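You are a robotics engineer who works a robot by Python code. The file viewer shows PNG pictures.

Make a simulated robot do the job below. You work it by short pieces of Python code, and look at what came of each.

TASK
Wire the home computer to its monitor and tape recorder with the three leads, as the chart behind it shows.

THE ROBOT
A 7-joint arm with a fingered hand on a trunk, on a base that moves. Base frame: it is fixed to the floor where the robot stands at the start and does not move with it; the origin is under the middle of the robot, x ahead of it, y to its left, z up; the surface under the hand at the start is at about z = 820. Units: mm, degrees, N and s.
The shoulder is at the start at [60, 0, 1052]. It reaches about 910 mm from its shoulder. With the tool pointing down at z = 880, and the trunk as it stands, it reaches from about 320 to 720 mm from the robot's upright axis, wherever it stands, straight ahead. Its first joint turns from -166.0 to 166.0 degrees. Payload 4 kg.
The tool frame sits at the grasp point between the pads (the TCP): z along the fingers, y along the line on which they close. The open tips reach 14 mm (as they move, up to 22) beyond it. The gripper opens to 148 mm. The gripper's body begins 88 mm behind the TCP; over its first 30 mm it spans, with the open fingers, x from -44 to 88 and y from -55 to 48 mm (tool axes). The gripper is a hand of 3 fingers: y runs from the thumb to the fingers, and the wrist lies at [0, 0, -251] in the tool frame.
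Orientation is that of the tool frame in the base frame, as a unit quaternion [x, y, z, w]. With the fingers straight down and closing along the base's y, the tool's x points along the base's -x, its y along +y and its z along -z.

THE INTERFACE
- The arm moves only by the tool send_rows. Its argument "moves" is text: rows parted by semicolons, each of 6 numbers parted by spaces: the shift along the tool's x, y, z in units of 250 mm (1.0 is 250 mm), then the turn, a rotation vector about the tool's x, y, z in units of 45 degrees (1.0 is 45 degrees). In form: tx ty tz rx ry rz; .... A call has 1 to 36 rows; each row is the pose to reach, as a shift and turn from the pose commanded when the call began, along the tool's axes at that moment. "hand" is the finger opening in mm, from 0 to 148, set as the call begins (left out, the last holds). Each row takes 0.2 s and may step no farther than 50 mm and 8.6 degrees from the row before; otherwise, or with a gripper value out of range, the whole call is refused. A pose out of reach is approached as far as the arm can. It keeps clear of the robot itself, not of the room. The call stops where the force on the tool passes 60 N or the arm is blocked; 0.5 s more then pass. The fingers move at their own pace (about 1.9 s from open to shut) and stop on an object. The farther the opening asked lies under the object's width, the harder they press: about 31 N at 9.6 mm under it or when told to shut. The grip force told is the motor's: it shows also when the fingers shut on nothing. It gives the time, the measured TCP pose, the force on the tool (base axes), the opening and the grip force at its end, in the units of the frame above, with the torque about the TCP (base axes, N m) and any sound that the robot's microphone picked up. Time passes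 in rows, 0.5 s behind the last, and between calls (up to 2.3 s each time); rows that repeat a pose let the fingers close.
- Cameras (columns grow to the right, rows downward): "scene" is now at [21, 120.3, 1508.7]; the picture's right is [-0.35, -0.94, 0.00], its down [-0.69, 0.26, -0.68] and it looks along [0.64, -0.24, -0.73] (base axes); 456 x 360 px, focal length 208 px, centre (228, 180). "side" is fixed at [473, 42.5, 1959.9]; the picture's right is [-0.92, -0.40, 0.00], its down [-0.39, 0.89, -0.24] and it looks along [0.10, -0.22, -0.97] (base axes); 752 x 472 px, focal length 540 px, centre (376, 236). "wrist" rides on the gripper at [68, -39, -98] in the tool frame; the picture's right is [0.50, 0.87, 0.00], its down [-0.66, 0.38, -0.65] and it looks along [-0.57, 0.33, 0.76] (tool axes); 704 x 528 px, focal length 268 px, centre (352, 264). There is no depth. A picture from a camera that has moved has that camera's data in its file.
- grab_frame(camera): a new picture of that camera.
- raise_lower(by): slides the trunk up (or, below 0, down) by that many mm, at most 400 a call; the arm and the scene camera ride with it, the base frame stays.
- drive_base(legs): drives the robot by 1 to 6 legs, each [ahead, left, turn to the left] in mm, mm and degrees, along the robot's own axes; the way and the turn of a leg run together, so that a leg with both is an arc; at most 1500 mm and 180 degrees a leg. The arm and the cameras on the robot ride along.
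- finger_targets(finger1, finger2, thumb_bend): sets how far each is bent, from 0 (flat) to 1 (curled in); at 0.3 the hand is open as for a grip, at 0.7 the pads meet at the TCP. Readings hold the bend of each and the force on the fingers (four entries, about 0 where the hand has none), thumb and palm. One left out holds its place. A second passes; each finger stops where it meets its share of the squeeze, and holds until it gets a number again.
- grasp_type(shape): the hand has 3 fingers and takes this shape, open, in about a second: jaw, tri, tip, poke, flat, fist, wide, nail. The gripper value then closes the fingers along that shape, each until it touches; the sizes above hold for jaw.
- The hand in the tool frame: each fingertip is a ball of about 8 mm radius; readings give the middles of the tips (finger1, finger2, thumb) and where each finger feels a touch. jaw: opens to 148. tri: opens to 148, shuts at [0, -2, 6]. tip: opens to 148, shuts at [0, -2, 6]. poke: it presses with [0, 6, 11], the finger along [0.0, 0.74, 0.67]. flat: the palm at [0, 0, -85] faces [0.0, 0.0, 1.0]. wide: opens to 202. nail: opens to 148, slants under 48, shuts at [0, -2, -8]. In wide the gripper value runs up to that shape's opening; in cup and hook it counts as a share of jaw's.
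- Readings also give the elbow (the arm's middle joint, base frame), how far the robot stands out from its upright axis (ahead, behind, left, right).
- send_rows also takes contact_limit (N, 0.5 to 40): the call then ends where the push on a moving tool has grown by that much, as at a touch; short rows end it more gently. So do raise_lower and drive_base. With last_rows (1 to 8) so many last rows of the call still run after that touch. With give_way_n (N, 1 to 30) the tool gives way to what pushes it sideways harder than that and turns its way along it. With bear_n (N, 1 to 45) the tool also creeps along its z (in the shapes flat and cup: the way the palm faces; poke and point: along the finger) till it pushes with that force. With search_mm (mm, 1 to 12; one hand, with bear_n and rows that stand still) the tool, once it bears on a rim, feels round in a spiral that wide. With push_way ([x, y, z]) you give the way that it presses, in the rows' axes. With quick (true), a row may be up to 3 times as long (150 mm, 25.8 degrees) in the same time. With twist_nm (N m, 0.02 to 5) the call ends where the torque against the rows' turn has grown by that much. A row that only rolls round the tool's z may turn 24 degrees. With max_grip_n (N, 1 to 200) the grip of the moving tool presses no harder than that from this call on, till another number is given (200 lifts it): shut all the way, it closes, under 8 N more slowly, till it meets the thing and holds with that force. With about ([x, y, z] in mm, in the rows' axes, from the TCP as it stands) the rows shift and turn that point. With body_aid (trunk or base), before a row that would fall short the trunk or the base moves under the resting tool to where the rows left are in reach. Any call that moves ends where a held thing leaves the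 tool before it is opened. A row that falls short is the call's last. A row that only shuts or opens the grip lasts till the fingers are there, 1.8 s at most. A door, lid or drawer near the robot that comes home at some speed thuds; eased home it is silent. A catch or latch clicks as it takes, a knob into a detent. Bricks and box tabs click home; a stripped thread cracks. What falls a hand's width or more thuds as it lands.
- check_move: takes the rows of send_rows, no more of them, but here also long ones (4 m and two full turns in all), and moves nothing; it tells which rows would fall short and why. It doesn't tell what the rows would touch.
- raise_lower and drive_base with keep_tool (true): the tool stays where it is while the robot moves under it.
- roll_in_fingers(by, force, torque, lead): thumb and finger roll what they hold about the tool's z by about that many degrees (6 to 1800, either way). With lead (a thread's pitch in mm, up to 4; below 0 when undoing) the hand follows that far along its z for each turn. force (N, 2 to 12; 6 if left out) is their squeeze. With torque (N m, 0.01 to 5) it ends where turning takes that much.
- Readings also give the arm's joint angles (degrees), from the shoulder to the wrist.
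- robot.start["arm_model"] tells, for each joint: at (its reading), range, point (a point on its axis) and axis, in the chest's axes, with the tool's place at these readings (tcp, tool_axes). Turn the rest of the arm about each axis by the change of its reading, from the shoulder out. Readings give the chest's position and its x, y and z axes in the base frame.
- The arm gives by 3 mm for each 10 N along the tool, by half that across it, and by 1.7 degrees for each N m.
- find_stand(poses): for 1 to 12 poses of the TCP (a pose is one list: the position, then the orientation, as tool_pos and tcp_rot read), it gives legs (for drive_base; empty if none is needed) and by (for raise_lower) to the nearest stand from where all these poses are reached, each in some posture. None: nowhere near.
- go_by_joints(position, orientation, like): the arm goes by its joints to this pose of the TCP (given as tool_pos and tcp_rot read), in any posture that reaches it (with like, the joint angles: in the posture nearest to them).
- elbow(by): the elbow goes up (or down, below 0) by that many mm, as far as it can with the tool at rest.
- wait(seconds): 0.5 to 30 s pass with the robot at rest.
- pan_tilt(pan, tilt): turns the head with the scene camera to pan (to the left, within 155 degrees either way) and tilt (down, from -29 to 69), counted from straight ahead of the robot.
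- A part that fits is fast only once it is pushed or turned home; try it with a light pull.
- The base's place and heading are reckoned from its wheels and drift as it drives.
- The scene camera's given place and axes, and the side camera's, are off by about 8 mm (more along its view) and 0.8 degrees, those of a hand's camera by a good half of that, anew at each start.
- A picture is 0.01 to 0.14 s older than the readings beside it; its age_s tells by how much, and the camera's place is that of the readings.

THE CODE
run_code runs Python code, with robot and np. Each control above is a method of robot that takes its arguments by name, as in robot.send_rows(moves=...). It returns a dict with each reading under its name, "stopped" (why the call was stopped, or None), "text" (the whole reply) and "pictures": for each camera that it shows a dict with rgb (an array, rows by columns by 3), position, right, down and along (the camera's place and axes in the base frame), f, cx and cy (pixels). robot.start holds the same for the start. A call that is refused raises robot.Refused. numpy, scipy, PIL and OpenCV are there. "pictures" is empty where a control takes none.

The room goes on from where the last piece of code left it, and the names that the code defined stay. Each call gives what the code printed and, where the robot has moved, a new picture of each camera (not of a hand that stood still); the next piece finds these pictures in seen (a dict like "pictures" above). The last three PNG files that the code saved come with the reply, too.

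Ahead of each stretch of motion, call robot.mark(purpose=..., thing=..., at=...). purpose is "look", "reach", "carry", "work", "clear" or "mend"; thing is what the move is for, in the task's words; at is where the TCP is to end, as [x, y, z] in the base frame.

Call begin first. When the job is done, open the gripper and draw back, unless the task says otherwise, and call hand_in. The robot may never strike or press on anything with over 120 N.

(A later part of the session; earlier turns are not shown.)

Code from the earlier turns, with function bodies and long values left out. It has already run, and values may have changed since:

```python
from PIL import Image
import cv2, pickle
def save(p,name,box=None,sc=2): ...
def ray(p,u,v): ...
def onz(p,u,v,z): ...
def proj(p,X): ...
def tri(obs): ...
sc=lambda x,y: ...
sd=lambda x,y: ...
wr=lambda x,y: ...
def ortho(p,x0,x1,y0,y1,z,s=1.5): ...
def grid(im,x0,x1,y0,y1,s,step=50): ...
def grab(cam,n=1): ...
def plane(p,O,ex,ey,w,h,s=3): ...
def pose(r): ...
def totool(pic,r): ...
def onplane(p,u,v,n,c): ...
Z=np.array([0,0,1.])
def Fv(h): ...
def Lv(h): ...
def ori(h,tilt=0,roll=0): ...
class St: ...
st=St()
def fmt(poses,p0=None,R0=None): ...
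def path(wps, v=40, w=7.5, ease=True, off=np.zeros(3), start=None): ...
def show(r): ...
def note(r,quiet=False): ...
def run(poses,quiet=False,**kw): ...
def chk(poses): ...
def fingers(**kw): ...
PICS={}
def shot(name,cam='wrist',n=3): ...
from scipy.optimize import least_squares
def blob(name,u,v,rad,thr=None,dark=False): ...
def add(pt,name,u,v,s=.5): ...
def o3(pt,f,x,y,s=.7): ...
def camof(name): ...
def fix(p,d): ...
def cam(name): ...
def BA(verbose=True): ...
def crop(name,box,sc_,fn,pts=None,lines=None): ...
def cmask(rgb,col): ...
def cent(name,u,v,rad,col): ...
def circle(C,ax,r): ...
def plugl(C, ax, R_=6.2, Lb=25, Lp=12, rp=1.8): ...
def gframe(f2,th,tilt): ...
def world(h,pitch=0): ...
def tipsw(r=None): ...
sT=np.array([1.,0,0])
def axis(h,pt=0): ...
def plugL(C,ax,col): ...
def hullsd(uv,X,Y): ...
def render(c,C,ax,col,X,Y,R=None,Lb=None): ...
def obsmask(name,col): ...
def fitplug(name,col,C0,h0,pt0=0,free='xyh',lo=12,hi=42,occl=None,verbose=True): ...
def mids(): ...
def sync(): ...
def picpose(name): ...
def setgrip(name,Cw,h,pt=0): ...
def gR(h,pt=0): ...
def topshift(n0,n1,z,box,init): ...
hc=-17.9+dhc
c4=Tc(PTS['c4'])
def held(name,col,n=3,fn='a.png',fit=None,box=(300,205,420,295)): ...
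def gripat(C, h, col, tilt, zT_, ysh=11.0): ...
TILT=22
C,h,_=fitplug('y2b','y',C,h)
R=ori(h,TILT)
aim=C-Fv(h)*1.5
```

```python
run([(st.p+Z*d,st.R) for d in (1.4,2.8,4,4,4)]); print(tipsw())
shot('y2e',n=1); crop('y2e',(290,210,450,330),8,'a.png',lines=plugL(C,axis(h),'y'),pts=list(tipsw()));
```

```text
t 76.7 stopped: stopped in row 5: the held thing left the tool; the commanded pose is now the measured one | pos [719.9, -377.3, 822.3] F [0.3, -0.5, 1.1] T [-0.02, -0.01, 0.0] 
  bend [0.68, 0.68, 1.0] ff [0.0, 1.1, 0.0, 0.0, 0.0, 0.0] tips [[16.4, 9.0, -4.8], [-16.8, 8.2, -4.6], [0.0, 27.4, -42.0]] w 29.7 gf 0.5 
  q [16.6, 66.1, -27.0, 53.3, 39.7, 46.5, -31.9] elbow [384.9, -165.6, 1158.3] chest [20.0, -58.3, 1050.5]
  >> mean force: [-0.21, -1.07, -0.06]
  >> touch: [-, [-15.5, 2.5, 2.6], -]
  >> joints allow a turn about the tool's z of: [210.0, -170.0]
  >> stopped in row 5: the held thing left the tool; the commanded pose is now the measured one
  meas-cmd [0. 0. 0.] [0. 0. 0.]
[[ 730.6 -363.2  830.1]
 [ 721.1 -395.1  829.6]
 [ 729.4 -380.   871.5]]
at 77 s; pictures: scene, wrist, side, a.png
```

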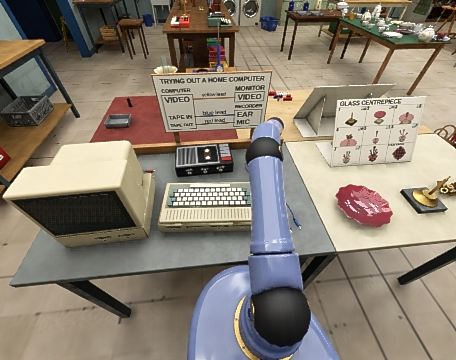

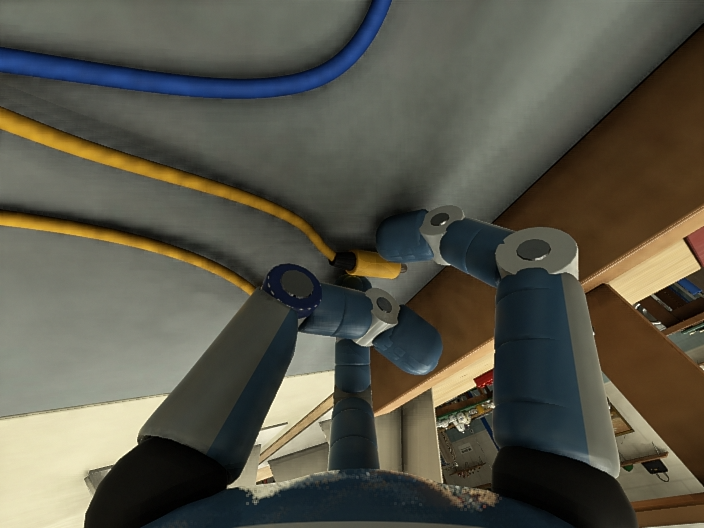

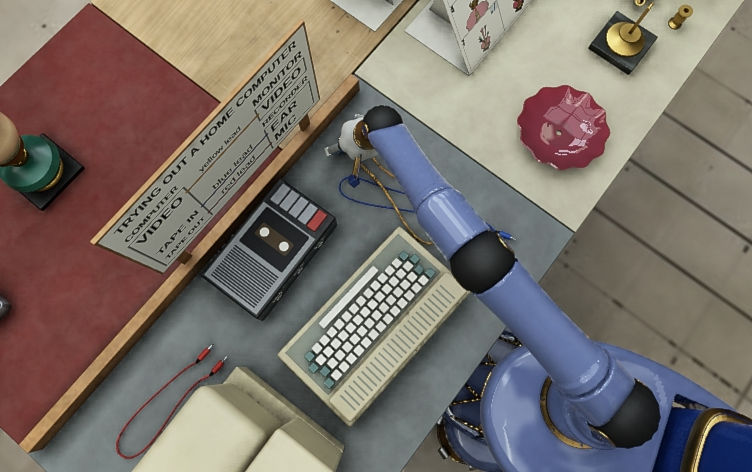

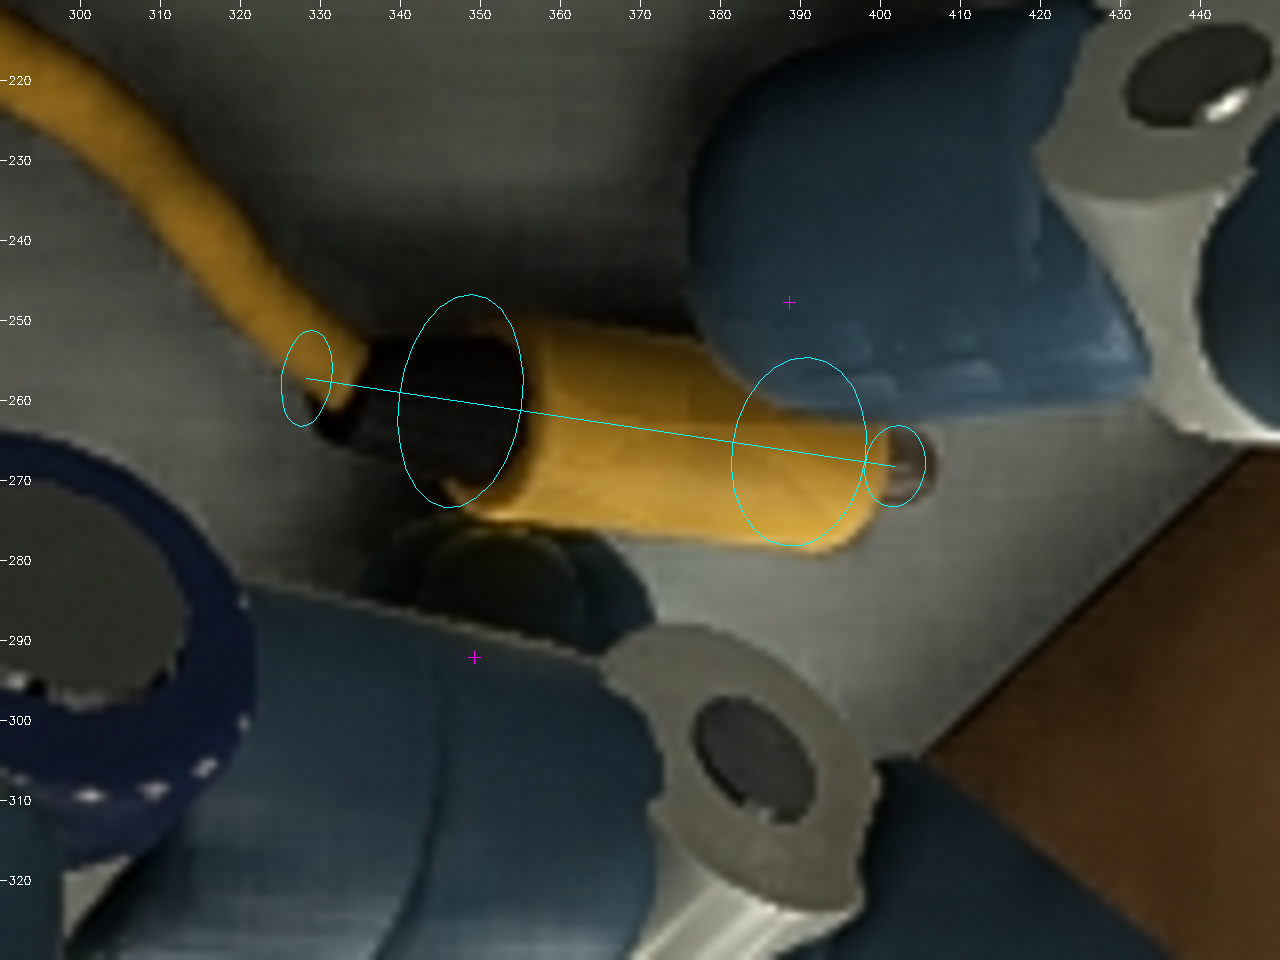

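```python
sync(); R=ori(h,TILT); NP=np.array([0,8.,-8.5]); aim=C-Fv(h)*3.5; aim[2]=828
robot.mark(purpose='mend',thing='first plug of the yellow lead',at=(aim-R@NP).tolist())
run(path([(aim+Z*38-Fv(h)*10,R)],off=NP,v=16),quiet=True)
run(path([(aim+Z*30-Fv(h)*6,R)],off=NP,v=1.5,ease=False),hand=17,max_grip_n=30)
fingers(thumb_bend=1.0)
shot('y2f',n=1); C,h,_=fitplug('y2f','y',C,h)
sync(); R=ori(h,TILT); aim=C-Fv(h)*3.8; aim[2]=841
run(path([(aim,R)],off=mids(),v=6)); print(tipsw())
shot('y2g',n=2); C,h,_=fitplug('y2g','y',C,h); crop('y2g',(290,200,450,330),8,'a.png',lines=plugL(C,axis(h),'y'),pts=list(tipsw()));
```

```text
t 79.7 stopped: None | pos [713.8, -374.1, 845.1] F [0.3, 0.0, -0.4] T [-0.01, -0.01, 0.02] 
  bend [0.71, 0.71, 0.59] ff [0.0, 0.0, 0.0, 0.0, 0.0, 0.0] tips [[14.5, 8.1, -8.1], [-14.2, 8.1, -8.0], [0.1, -16.3, -7.2]] w 16.1 gf 0.0 
  q [16.0, 62.7, -27.2, 55.8, 38.7, 47.5, -31.7] elbow [377.0, -164.3, 1177.3] chest [20.2, -58.3, 1050.5]
  >> joints allow a turn about the tool's z of: [210.0, -180.0]
  meas-cmd [-1.1  0.1 -2. ] [0.3 0.2 0.1]
t 80.8 stopped: None | pos [713.8, -373.9, 845.6] F [-0.6, 1.0, -0.3] T [-0.01, 0.01, 0.0] 
  bend [0.71, 0.71, 1.0] ff [0.0, 0.0, 0.1, 0.0, 0.1, 0.0] tips [[14.5, 8.1, -8.1], [-14.2, 8.1, -8.0], [-0.2, 27.9, -36.3]] w 23.0 gf 0.1 
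  q [16.0, 62.6, -27.2, 55.9, 38.7, 47.5, -31.8] elbow [377.0, -164.3, 1177.3] chest [20.1, -58.3, 1050.5]
  >> mean force: [0.0, -0.17, -0.06]
y2f {'x': 729.23, 'y': -379.81, 'z': 826.0, 'h': -16.2, 'p': 0.0, 'R': 6.05, 'L': 26.5} rms 0.16
t 82.3 stopped: None | pos [722.0, -377.5, 831.5] F [-0.1, 0.1, -0.5] T [-0.01, 0.01, -0.03] 
  bend [0.71, 0.71, 1.0] ff [0.1, 0.1, 0.0, 0.1, 0.0, 0.0] tips [[14.5, 8.1, -8.1], [-14.2, 8.1, -8.0], [-0.3, 27.9, -38.5]] w 24.7 gf 0.0 
  q [16.4, 65.3, -27.2, 53.2, 38.9, 46.7, -30.1] elbow [379.4, -166.4, 1164.4] chest [20.1, -58.2, 1050.5]
  >> joints allow a turn about the tool's z of: [210.0, -170.0]
  meas-cmd [0.8 0.1 1. ] [ 0.  -0.2 -0.2]
[[ 730.3 -364.9  842.1]
 [ 722.3 -392.4  842. ]
 [ 732.7 -381.   877.7]]
y2g {'x': 727.75, 'y': -378.64, 'z': 826.0, 'h': -15.29, 'p': 0.0, 'R': 6.05, 'L': 26.5} rms 0.241
at 82 s; pictures: scene, wrist, side, a.png
```

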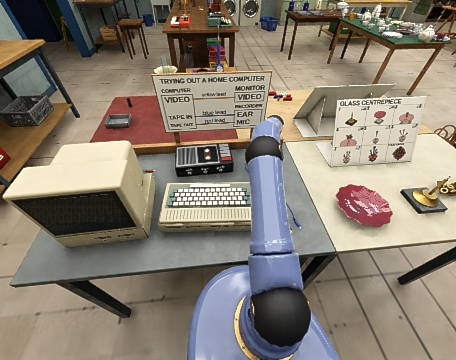

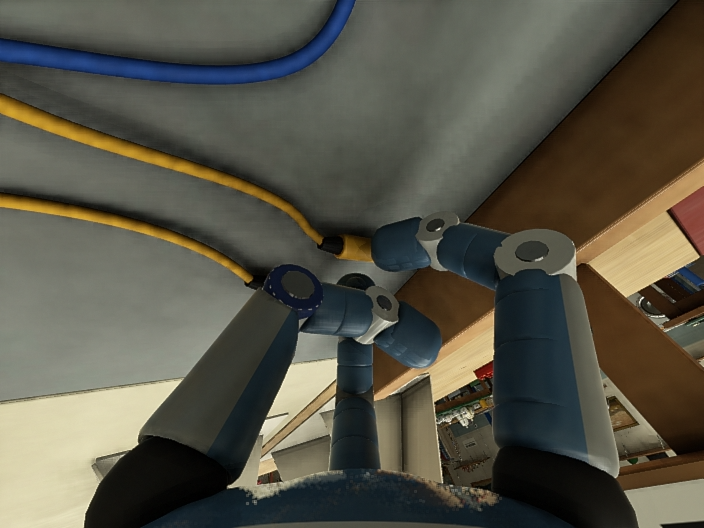

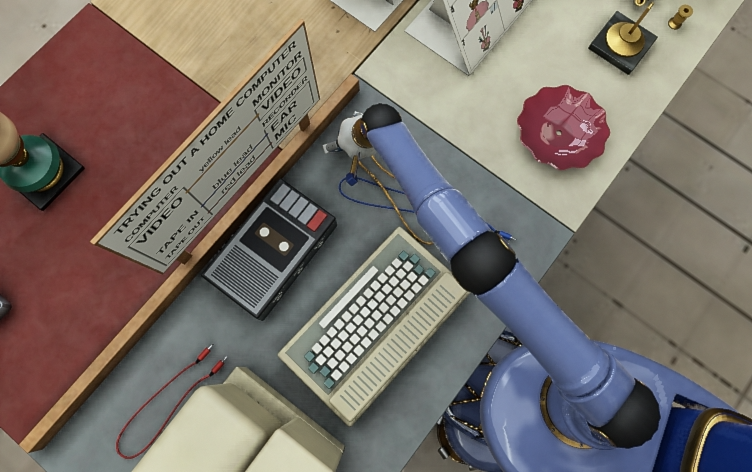

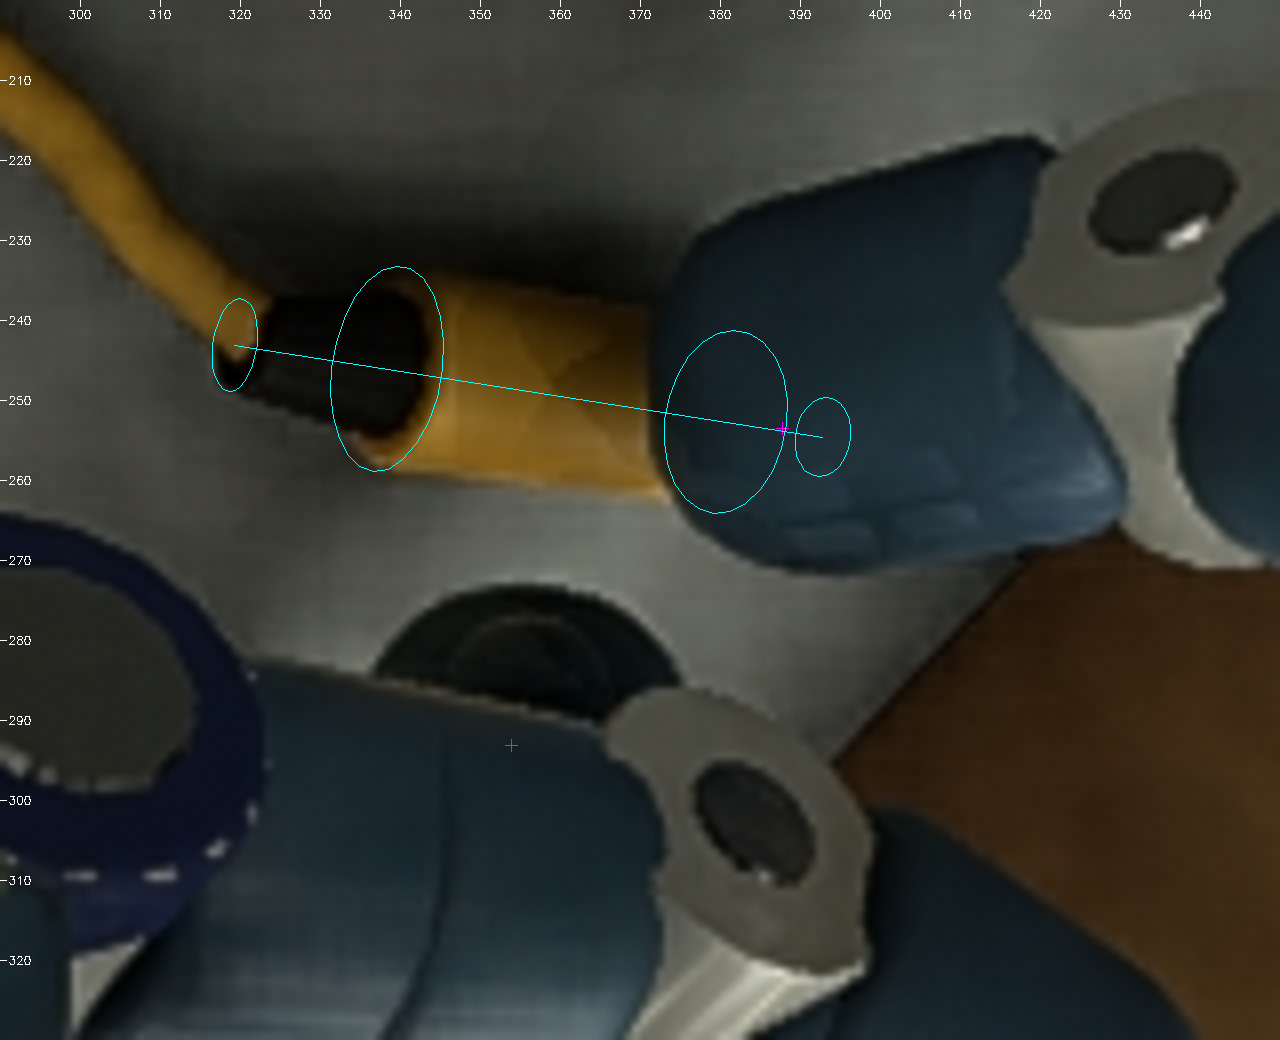

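```python
sync(); R=ori(h,TILT); aim=C-Fv(h)*3.8-Lv(h)*.5; aim[2]=831.8
robot.mark(purpose='reach',thing='first plug of the yellow lead',at=(aim-R@mids()).tolist())
r=run(path([(aim+Z*6,R),(aim,R)],off=mids(),v=2.5,ease=False),contact_limit=3); print(tipsw())
shot('y2h',n=1); im1=crop('y2h',(310,220,430,310),6,None,lines=plugL(C,axis(h),'y'),pts=list(tipsw()))
if not r['stopped']:
    fingers(finger1=1.0,finger2=1.0); print(tipsw())
shot('y2i',n=1); im2=crop('y2i',(310,220,430,310),6,None,lines=plugL(C,axis(h),'y'),pts=list(tipsw()))
Image.fromarray(np.hstack([im1,im2])).save('a.png')
```

```text
t 83.8 stopped: None | pos [719.7, -378.0, 822.1] F [-0.8, 0.5, -0.7] T [0.01, 0.02, -0.01] 
  bend [0.71, 0.71, 1.0] ff [0.1, 0.0, 0.0, 0.0, 0.0, 0.0] tips [[14.5, 8.1, -8.1], [-14.2, 8.1, -8.0], [-0.4, 28.8, -40.0]] w 25.8 gf 0.2 
  q [16.7, 65.7, -26.3, 54.2, 39.0, 45.2, -32.2] elbow [380.2, -166.8, 1160.1] chest [20.1, -58.3, 1050.5]
  >> joints allow a turn about the tool's z of: [210.0, -170.0]
  meas-cmd [ 0.1 -0.9  0.8] [-0.3 -0.3  0.1]
[[ 727.8 -365.1  832.6]
 [ 720.3 -392.8  832.6]
 [ 730.7 -381.2  870. ]]
t 84.7 stopped: None | pos [719.6, -377.9, 822.6] F [0.3, -0.2, 0.3] T [-0.01, 0.02, -0.01] 
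  bend [0.74, 0.74, 1.0] ff [12.5, 12.0, 0.1, 0.0, 0.0, 0.0] tips [[11.0, 1.9, -9.0], [-10.9, 2.1, -8.8], [-0.4, 28.8, -40.0]] w 27.7 gf 12.6 
  q [16.7, 65.7, -26.3, 54.1, 39.0, 45.3, -32.1] elbow [380.2, -166.8, 1160.1] chest [20.1, -58.3, 1050.5]
  >> mean force: [0.0, 0.15, 0.01]
  >> touch: [[4.9, 1.7, -4.7], [-5.1, 2.4, -3.6], -]
[[ 720.9 -366.8  831.6]
 [ 715.4 -388.   831.6]
 [ 730.6 -381.1  870.5]]
at 85 s; pictures: scene, wrist, side, a.png
```

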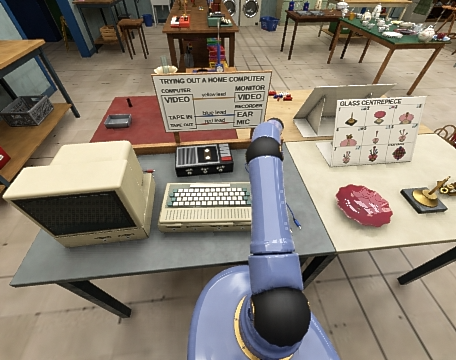

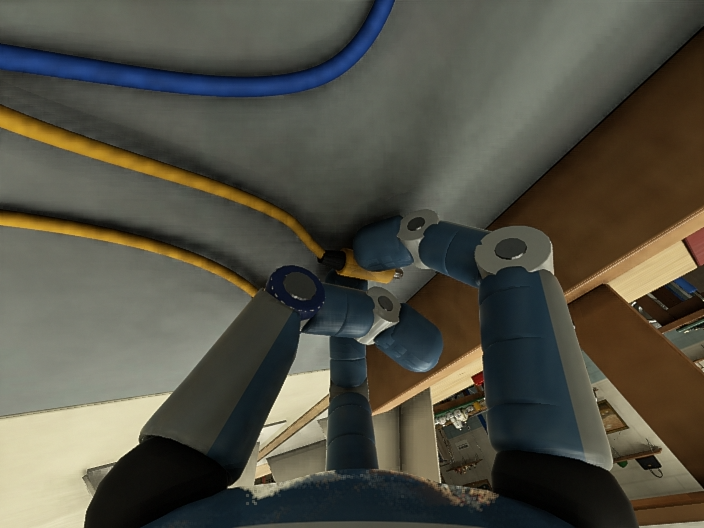

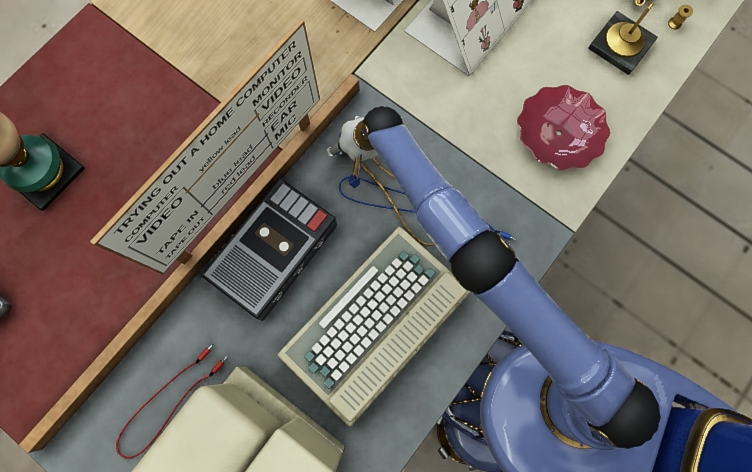

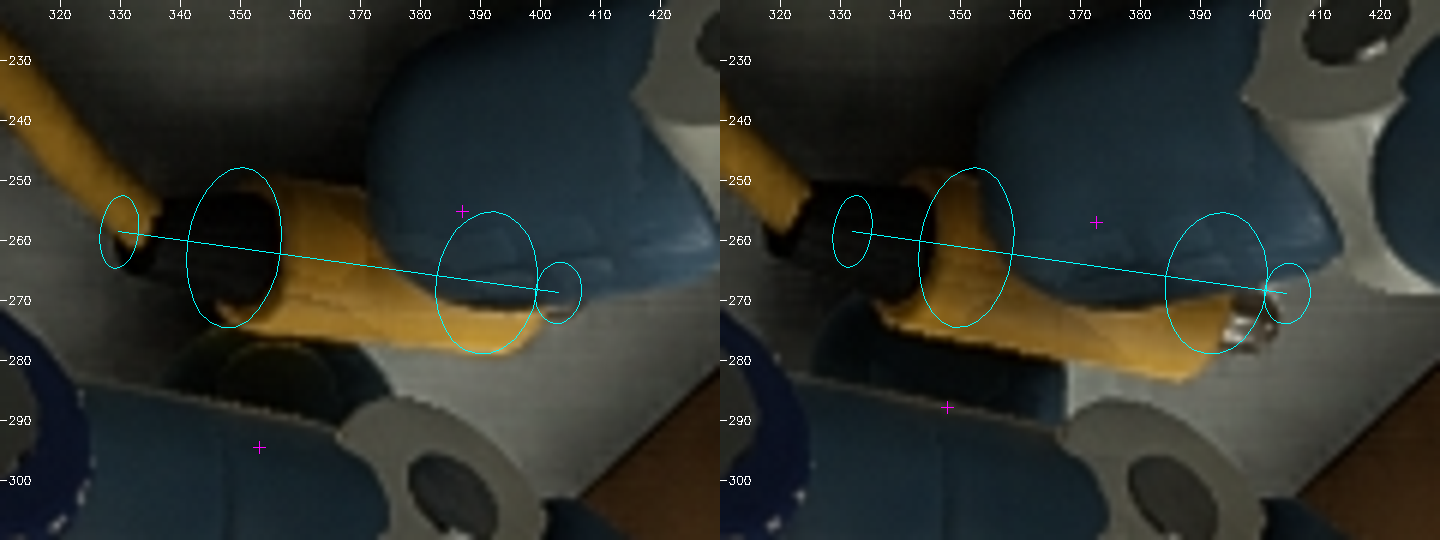

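```python
def handmask(name):
    rgb=PICS[name]['rgb'].astype(float); r,g,b=rgb[...,0],rgb[...,1],rgb[...,2]
    return (b>r*1.15+2)&(g>r*1.05)&(b<g*1.5)
def fithand(name,col,x0=None,free=('a','z','t'),lo=12,hi=42,verbose=True):
    # plug in tool axes: middle at lateral x, a ahead of and z under the TCP; t is the lean, w the yaw
    c=totool(cam(name),None) if False else None
    pp,RR=picpose(name); c0=cam(name); c=dict(c0); c['position']=RR.T@(c0['position']-pp)
    for k in ['right','down','along']: c[k]=RR.T@c0[k]
    x=dict(x=0.,a=6.,z=-3.,t=15.,w=0.); x.update(x0 or {})
    def get(x):
        t,w=np.radians([x['t'],x['w']]); return np.array([x['x'],x['a'],x['z']]),np.array([np.sin(w),np.cos(w)*np.cos(t),np.cos(w)*np.sin(t)])
    v,_=obsmask(name,col); M=np.clip((v-lo)/(hi-lo),0,1); bad=cv2.dilate(handmask(name).astype(np.uint8),np.ones((3,3)))>0
    if col=='b': bad=bad&(M<.3)
    Yg,Xg=np.mgrid[:M.shape[0],:M.shape[1]]+.5
    for margin in (7,4,3):
        Cc,ax=get(x); u=proj(c,Cc); k=(abs(Xg-u[0])<60)&(abs(Yg-u[1])<60); X,Y=Xg[k],Yg[k]
        _,b=render(c,Cc,ax,col,X,Y); kk=(b<margin)&~bad[k]; X,Y,m=X[kk],Y[kk],M[k][kk]
        def f(t):
            xx=dict(x); xx.update(zip(free,t)); return render(c,*get(xx),col,X,Y)[0]-m
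        t0=np.array([x[k] for k in free],float); s=least_squares(lambda d:f(t0+d),np.zeros(len(free)),jac=lambda d:np.stack([(f(t0+d+.05*e)-f(t0+d-.05*e))/.1 for e in np.eye(len(free))],1)); x.update(zip(free,t0+s.x))
    if verbose: print(name,{k:round(float(a),2) for k,a in x.items()},'rms',round(float(np.sqrt(np.mean(s.fun**2))),3))
    Cc,ax=get(x); return x,Cc,ax,pp+RR@Cc,RR@ax
sync(); robot.mark(purpose='carry',thing='first plug of the yellow lead, to VIDEO on the computer',at=(c4-Fv(hc)*20).tolist())
run(path([(st.p+Z*28-Fv(h)*8,st.R)],v=8))
shot('y2j',n=3)
x,gC,ga,Cw,aw=fithand('y2j','y'); fithand('y2j','y',free=('a','z','t','w','x'))
crop('y2j',(305,220,425,310),10,'a.png',lines=plugL(Cw,aw,'y'));
```

```text
t 86.4 stopped: None | pos [711.3, -375.1, 848.8] F [-0.1, -0.2, 0.3] T [0.06, -0.01, 0.0] 
  bend [0.74, 0.74, 1.0] ff [11.4, 11.8, 0.1, 0.0, 0.0, 0.1] tips [[11.0, 1.3, -9.2], [-10.9, 2.1, -8.8], [-0.4, 28.8, -40.0]] w 27.5 gf 11.4 
  q [16.0, 61.8, -26.8, 56.9, 37.9, 46.9, -32.0] elbow [377.9, -162.7, 1184.5] chest [20.0, -58.2, 1050.5]
  >> touch: [[5.1, 2.0, -5.6], [-4.7, 2.3, -6.0], -]
  >> joints allow a turn about the tool's z of: [210.0, -180.0]
  meas-cmd [-0.6  0.7 -1.8] [ 0.1  0.5 -0.1]
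y2j {'x': 0.0, 'a': 6.35, 'z': -3.53, 't': 9.14, 'w': 0.0} rms 0.197
y2j {'x': -2.6, 'a': 8.59, 'z': -0.11, 't': 4.44, 'w': 4.25} rms 0.18
at 86 s; pictures: scene, wrist, side, a.png
```

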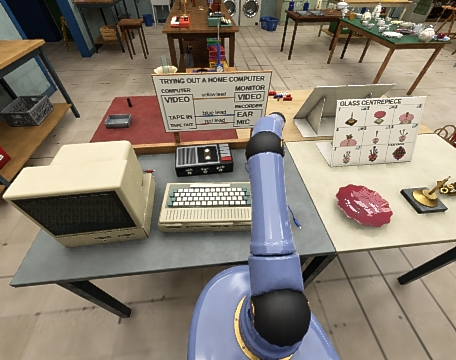

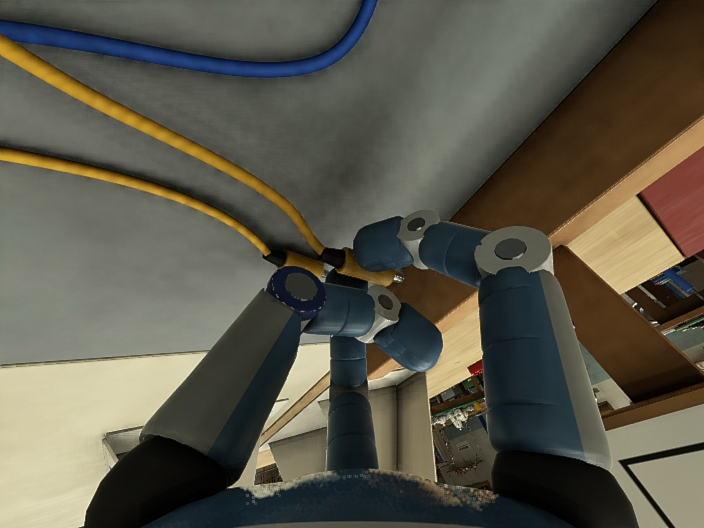

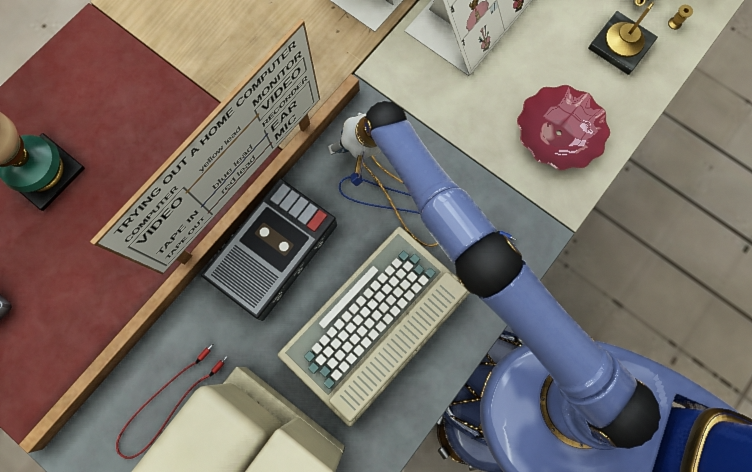

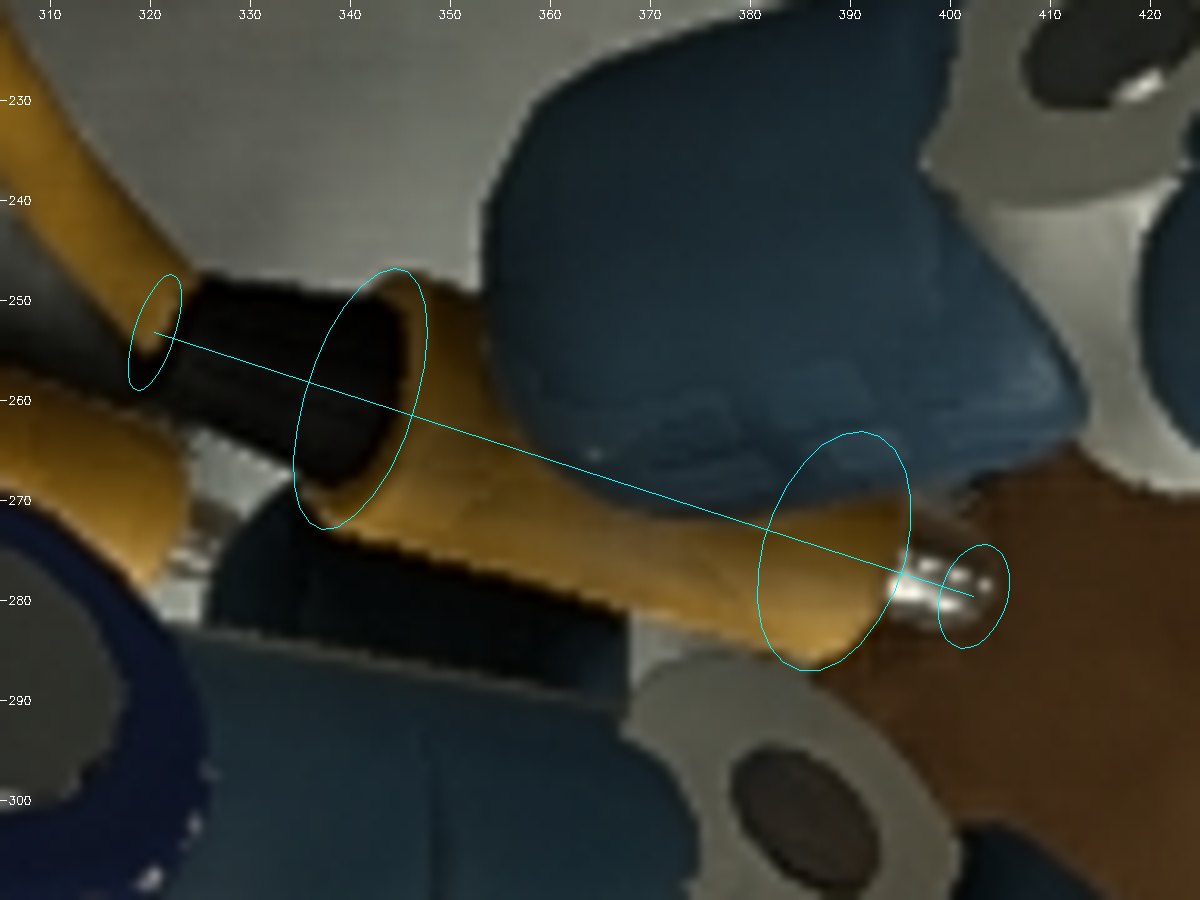

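```python
def setg(gC,ga): st.gC=np.array(gC); a=np.array(ga); s=sT-(sT@a)*a; s/=np.linalg.norm(s); st.G=np.stack([a,s,np.cross(a,s)],1)
setg(gC,ga); PV=np.array([0,2.,-4.3])
sync(); R=ori(h,43); m=st.p+st.R@PV; m2=np.array([m[0]-25,m[1]+7,838.])
P=path([(m2,R)],off=PV,v=12,w=5); chk(P)
robot.mark(purpose='work',thing='first plug of the yellow lead, levelled in the fingers',at=(m2-Z*9-R@PV).tolist())
run(P,quiet=True); sync(); m2[2]=826
r=run(path([(m2,R)],off=PV,v=2.5,ease=False),contact_limit=4); print('pinch',pose(r)[0]+pose(r)[1]@PV,tipsw())
shot('y2k',n=2); x,gC,ga,Cw,aw=fithand('y2k','y',dict(t=22)); crop('y2k',(305,220,425,310),10,'a.png',lines=plugL(Cw,aw,'y'));
```

```text
every row is in reach
fingertips at the last pose, as now bent (base frame): [[687.0, -357.0, 843.0], [681.0, -378.0, 843.0], [682.0, -367.0, 883.0]]
t 90.4 stopped: stopped in row 6: the force on the tool changed by as much as was asked; the commanded pose now lies on the row's line, as far along as the tool got | pos [687.9, -368.5, 824.1] F [1.5, -1.5, 1.6] T [0.03, 0.04, -0.02] 
  bend [0.74, 0.73, 1.0] ff [13.7, 14.0, 0.1, 0.0, 0.0, 0.0] tips [[9.8, 3.6, -9.0], [-11.2, 1.9, -7.6], [-0.4, 28.8, -40.0]] w 26.9 gf 13.9 
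  q [47.5, 53.8, 24.1, 90.0, 52.3, -3.4, -77.9] elbow [287.0, -266.6, 1225.7] chest [19.9, -58.2, 1050.5]
  >> touch: [[5.3, 2.5, -5.6], [-6.5, 2.1, -4.6], -]
  >> joints allow a turn about the tool's z of: [330.0, -300.0]
  >> stopped in row 6: the force on the tool changed by as much as was asked; the commanded pose now lies on the row's line, as far along as the tool got
  meas-cmd [0. 0. 0.] [0. 0. 0.]
pinch [ 686.5 -368.1  828.6] [[ 687.1 -358.1  833.1]
 [ 681.3 -378.3  830.9]
 [ 681.6 -367.3  873. ]]
y2k {'x': 0.0, 'a': 8.26, 'z': -3.01, 't': 16.55, 'w': 0.0} rms 0.284
at 90 s; pictures: scene, wrist, side, a.png
```

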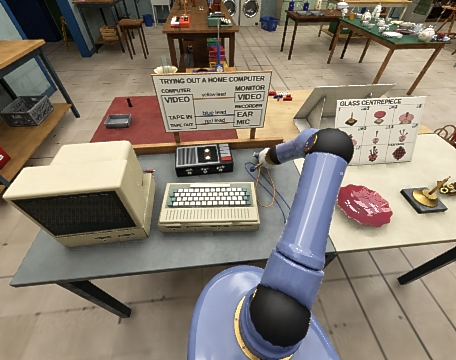

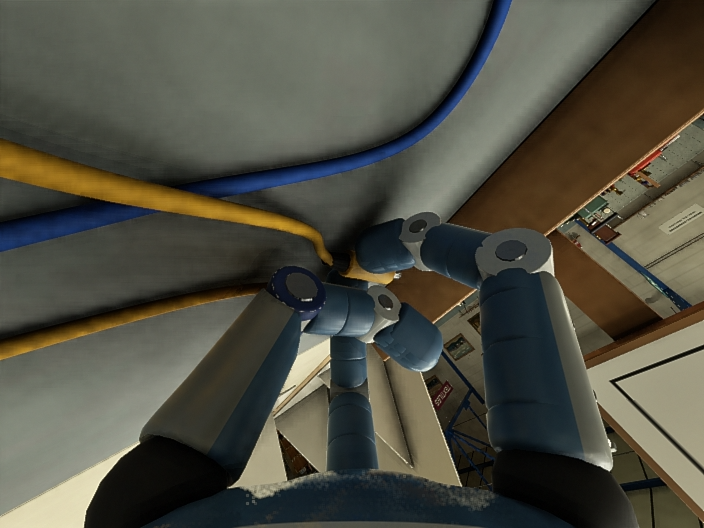

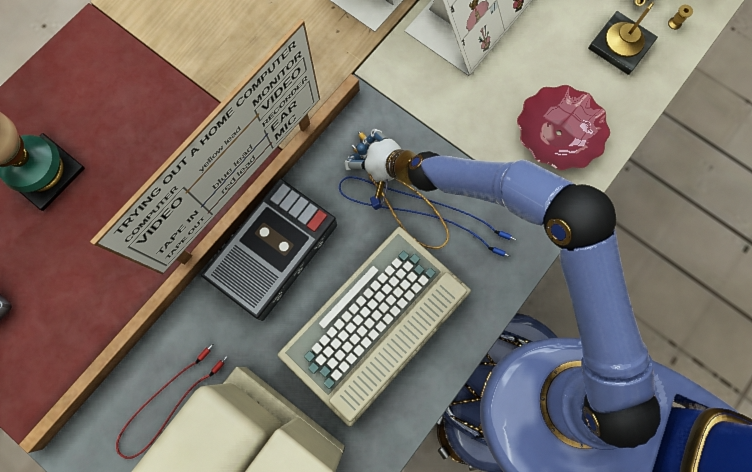

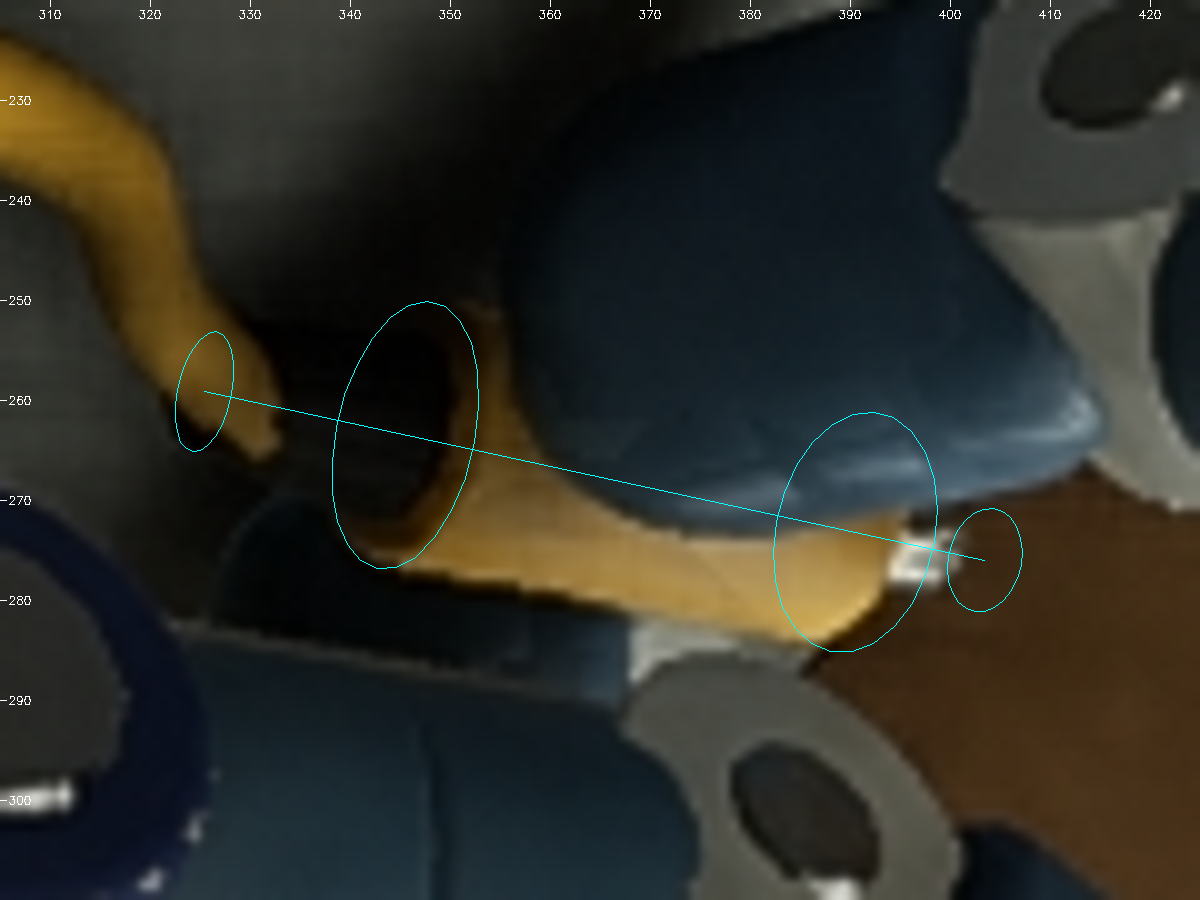

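```python
fithand('y2k','y',dict(t=24),free=('a','z','t','w'))
sync(); m=st.p+st.R@PV
robot.mark(purpose='carry',thing='first plug of the yellow lead, to VIDEO on the computer',at=(c4-Fv(hc)*20).tolist())
run(path([(m+[-8,3,20],ori(h,40)),(np.array([630,-345,875.]),ori(-18,24))],off=PV,v=25,w=6))
shot('y2l',n=3); fithand('y2l','y',dict(t=22)); x,gC,ga,Cw,aw=fithand('y2l','y',dict(t=22),free=('a','z','t','w')); crop('y2l',(305,220,425,310),10,'a.png',lines=plugL(Cw,aw,'y'));
```

```text
y2k {'x': 0.0, 'a': 7.44, 'z': -3.36, 't': 19.32, 'w': -3.16} rms 0.267
t 92.2 stopped: None | pos [630.6, -345.4, 871.1] F [0.0, -0.4, -0.5] T [0.02, 0.02, 0.01] 
  bend [0.74, 0.73, 1.0] ff [11.7, 11.9, 0.0, 0.0, 0.1, 0.0] tips [[9.8, 3.6, -9.0], [-11.2, 1.9, -7.6], [-0.4, 28.8, -40.0]] w 26.9 gf 12.1 
  q [12.3, 44.1, -25.3, 88.6, 42.1, 32.5, -41.9] elbow [327.2, -127.4, 1270.1] chest [20.1, -58.2, 1050.5]
  >> touch: [[5.0, 1.8, -4.8], [-6.0, 2.0, -4.5], -]
  >> joints allow a turn about the tool's z of: [230.0, -200.0]
  meas-cmd [ 0.7 -0.4  0.8] [ 0.1  0.1 -0.1]
y2l {'x': 0.0, 'a': 7.08, 'z': -2.83, 't': 11.0, 'w': 0.0} rms 0.19
y2l {'x': 0.0, 'a': 6.75, 'z': -3.01, 't': 12.37, 'w': -2.51} rms 0.167
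at 92 s; pictures: scene, wrist, side, a.png
```

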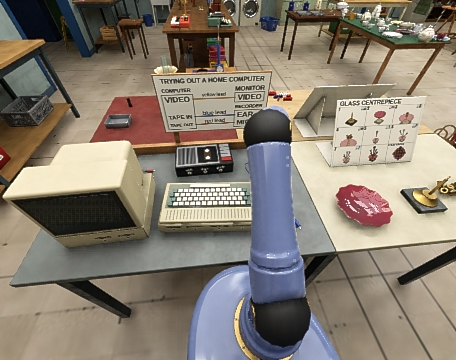

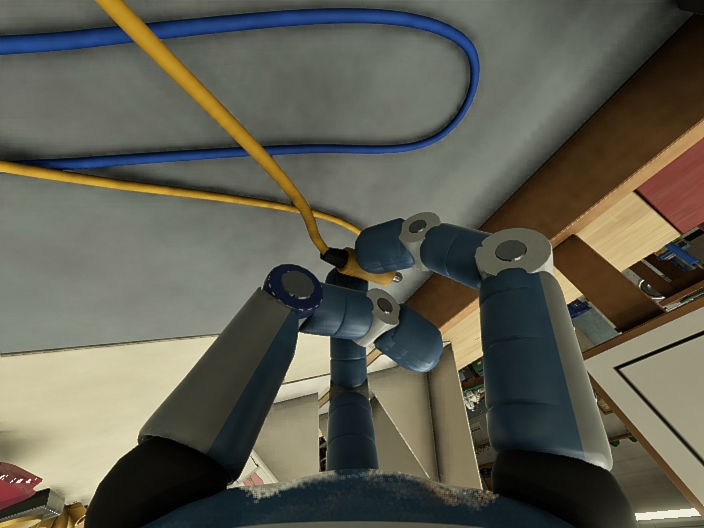

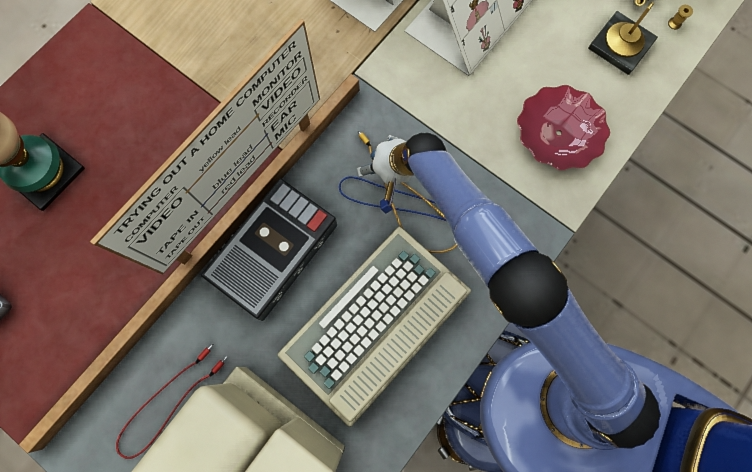

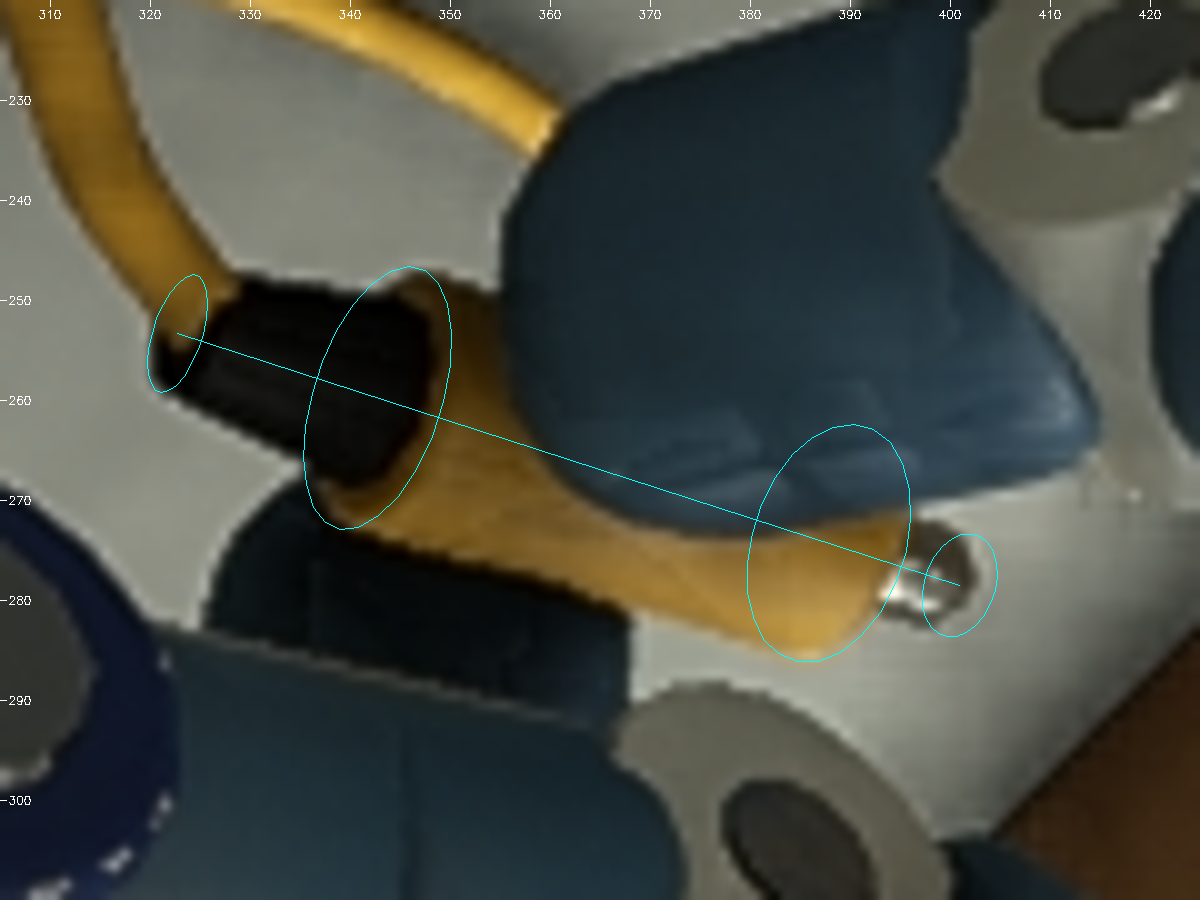

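```python
setg(gC,ga); sync()
r=note(robot.drive_base(legs=[[-50,58,0]])); print(r['robot x, y, heading']); sync()
def R_(h,t): return ori(h,t)
look=c4-Fv(hc)*55+Z*45-Lv(hc)*28
P=path([((480,-290,880),R_(-20,18)),((365,-245,875),R_(-20,10)),((312,-195,872),R_(-20,5)),((305,-140,872),R_(-20,4)),((335,-35,875),R_(-20,5)),(look,gR(hc,4))],off=st.gC,v=32)
print(len(P)); chk(P)
```

```text
t 93.6 stopped: None | pos [581.7, -286.4, 870.8] F [0.5, 1.2, 0.6] T [-0.01, 0.03, -0.03] 
  bend [0.74, 0.73, 1.0] ff [11.7, 11.8, 0.1, 0.1, 0.0, 0.0] tips [[9.8, 3.6, -9.0], [-11.2, 1.9, -7.6], [-0.4, 28.8, -40.0]] w 26.9 gf 11.9 
  q [12.2, 44.1, -25.4, 88.6, 42.1, 32.5, -41.8] elbow [278.2, -68.8, 1270.1] chest [-29.9, -0.6, 1051.2]
  >> touch: [[4.9, 1.9, -4.7], [-5.6, 1.6, -5.0], -]
[-30.1, 0.1, -0.3]
22
every row is in reach
fingertips at the last pose, as now bent (base frame): [[382.0, 112.0, 895.0], [375.0, 92.0, 893.0], [394.0, 98.0, 931.0]]
at 94 s; pictures: scene, wrist, side
```

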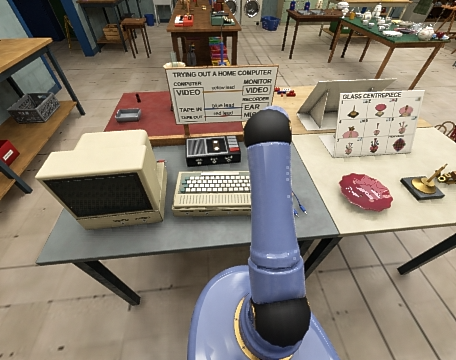

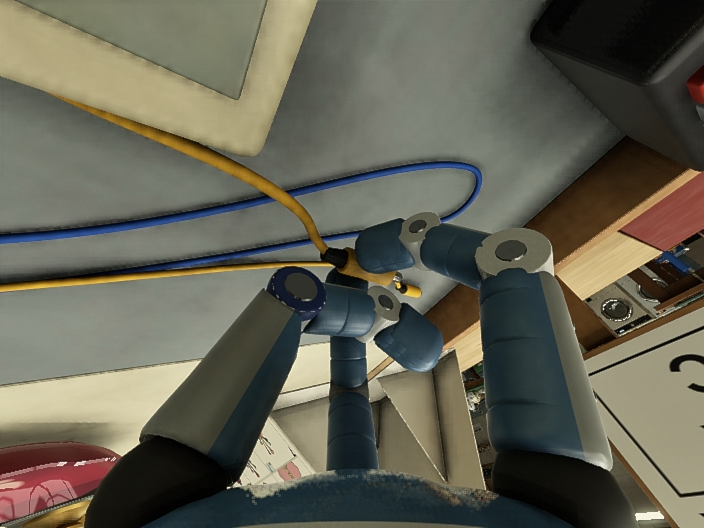

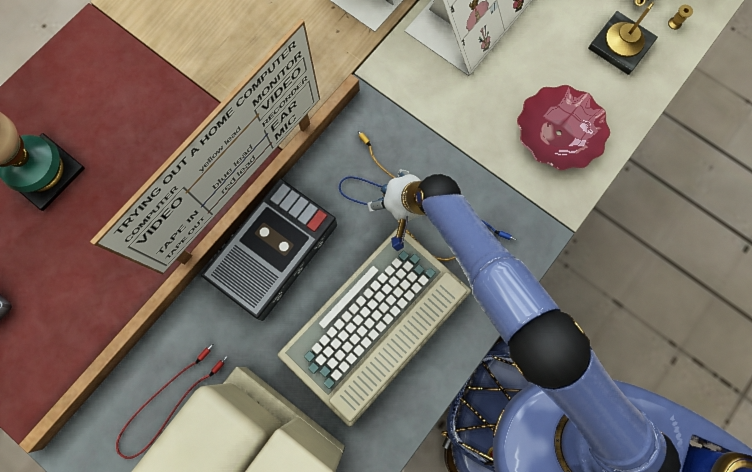

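```python
run(P)
p=shot('c4a',n=3); save(p,'a.png',None,2)
```

```text
t 98.4 stopped: None | pos [377.5, 102.3, 886.0] F [-0.1, -1.0, -0.4] T [0.02, 0.01, 0.0] 
  bend [0.74, 0.73, 1.0] ff [11.6, 11.7, 0.0, 0.1, 0.1, 0.1] tips [[9.7, 1.7, -9.4], [-11.2, 1.9, -7.6], [-0.4, 28.8, -40.0]] w 26.8 gf 11.8 
  q [-61.7, 13.7, -40.9, 135.9, -4.0, 21.0, 42.8] elbow [100.0, 82.6, 1373.7] chest [-29.8, -1.0, 1050.9]
  >> touch: [[5.0, 2.8, -5.1], [-7.0, 2.2, -4.4], -]
  >> joints allow a turn about the tool's z of: [200.0, -240.0]
  meas-cmd [-1.6  0.2  1.6] [ 0.2 -0.   0. ]
at 99 s; pictures: scene, wrist, side, a.png
```

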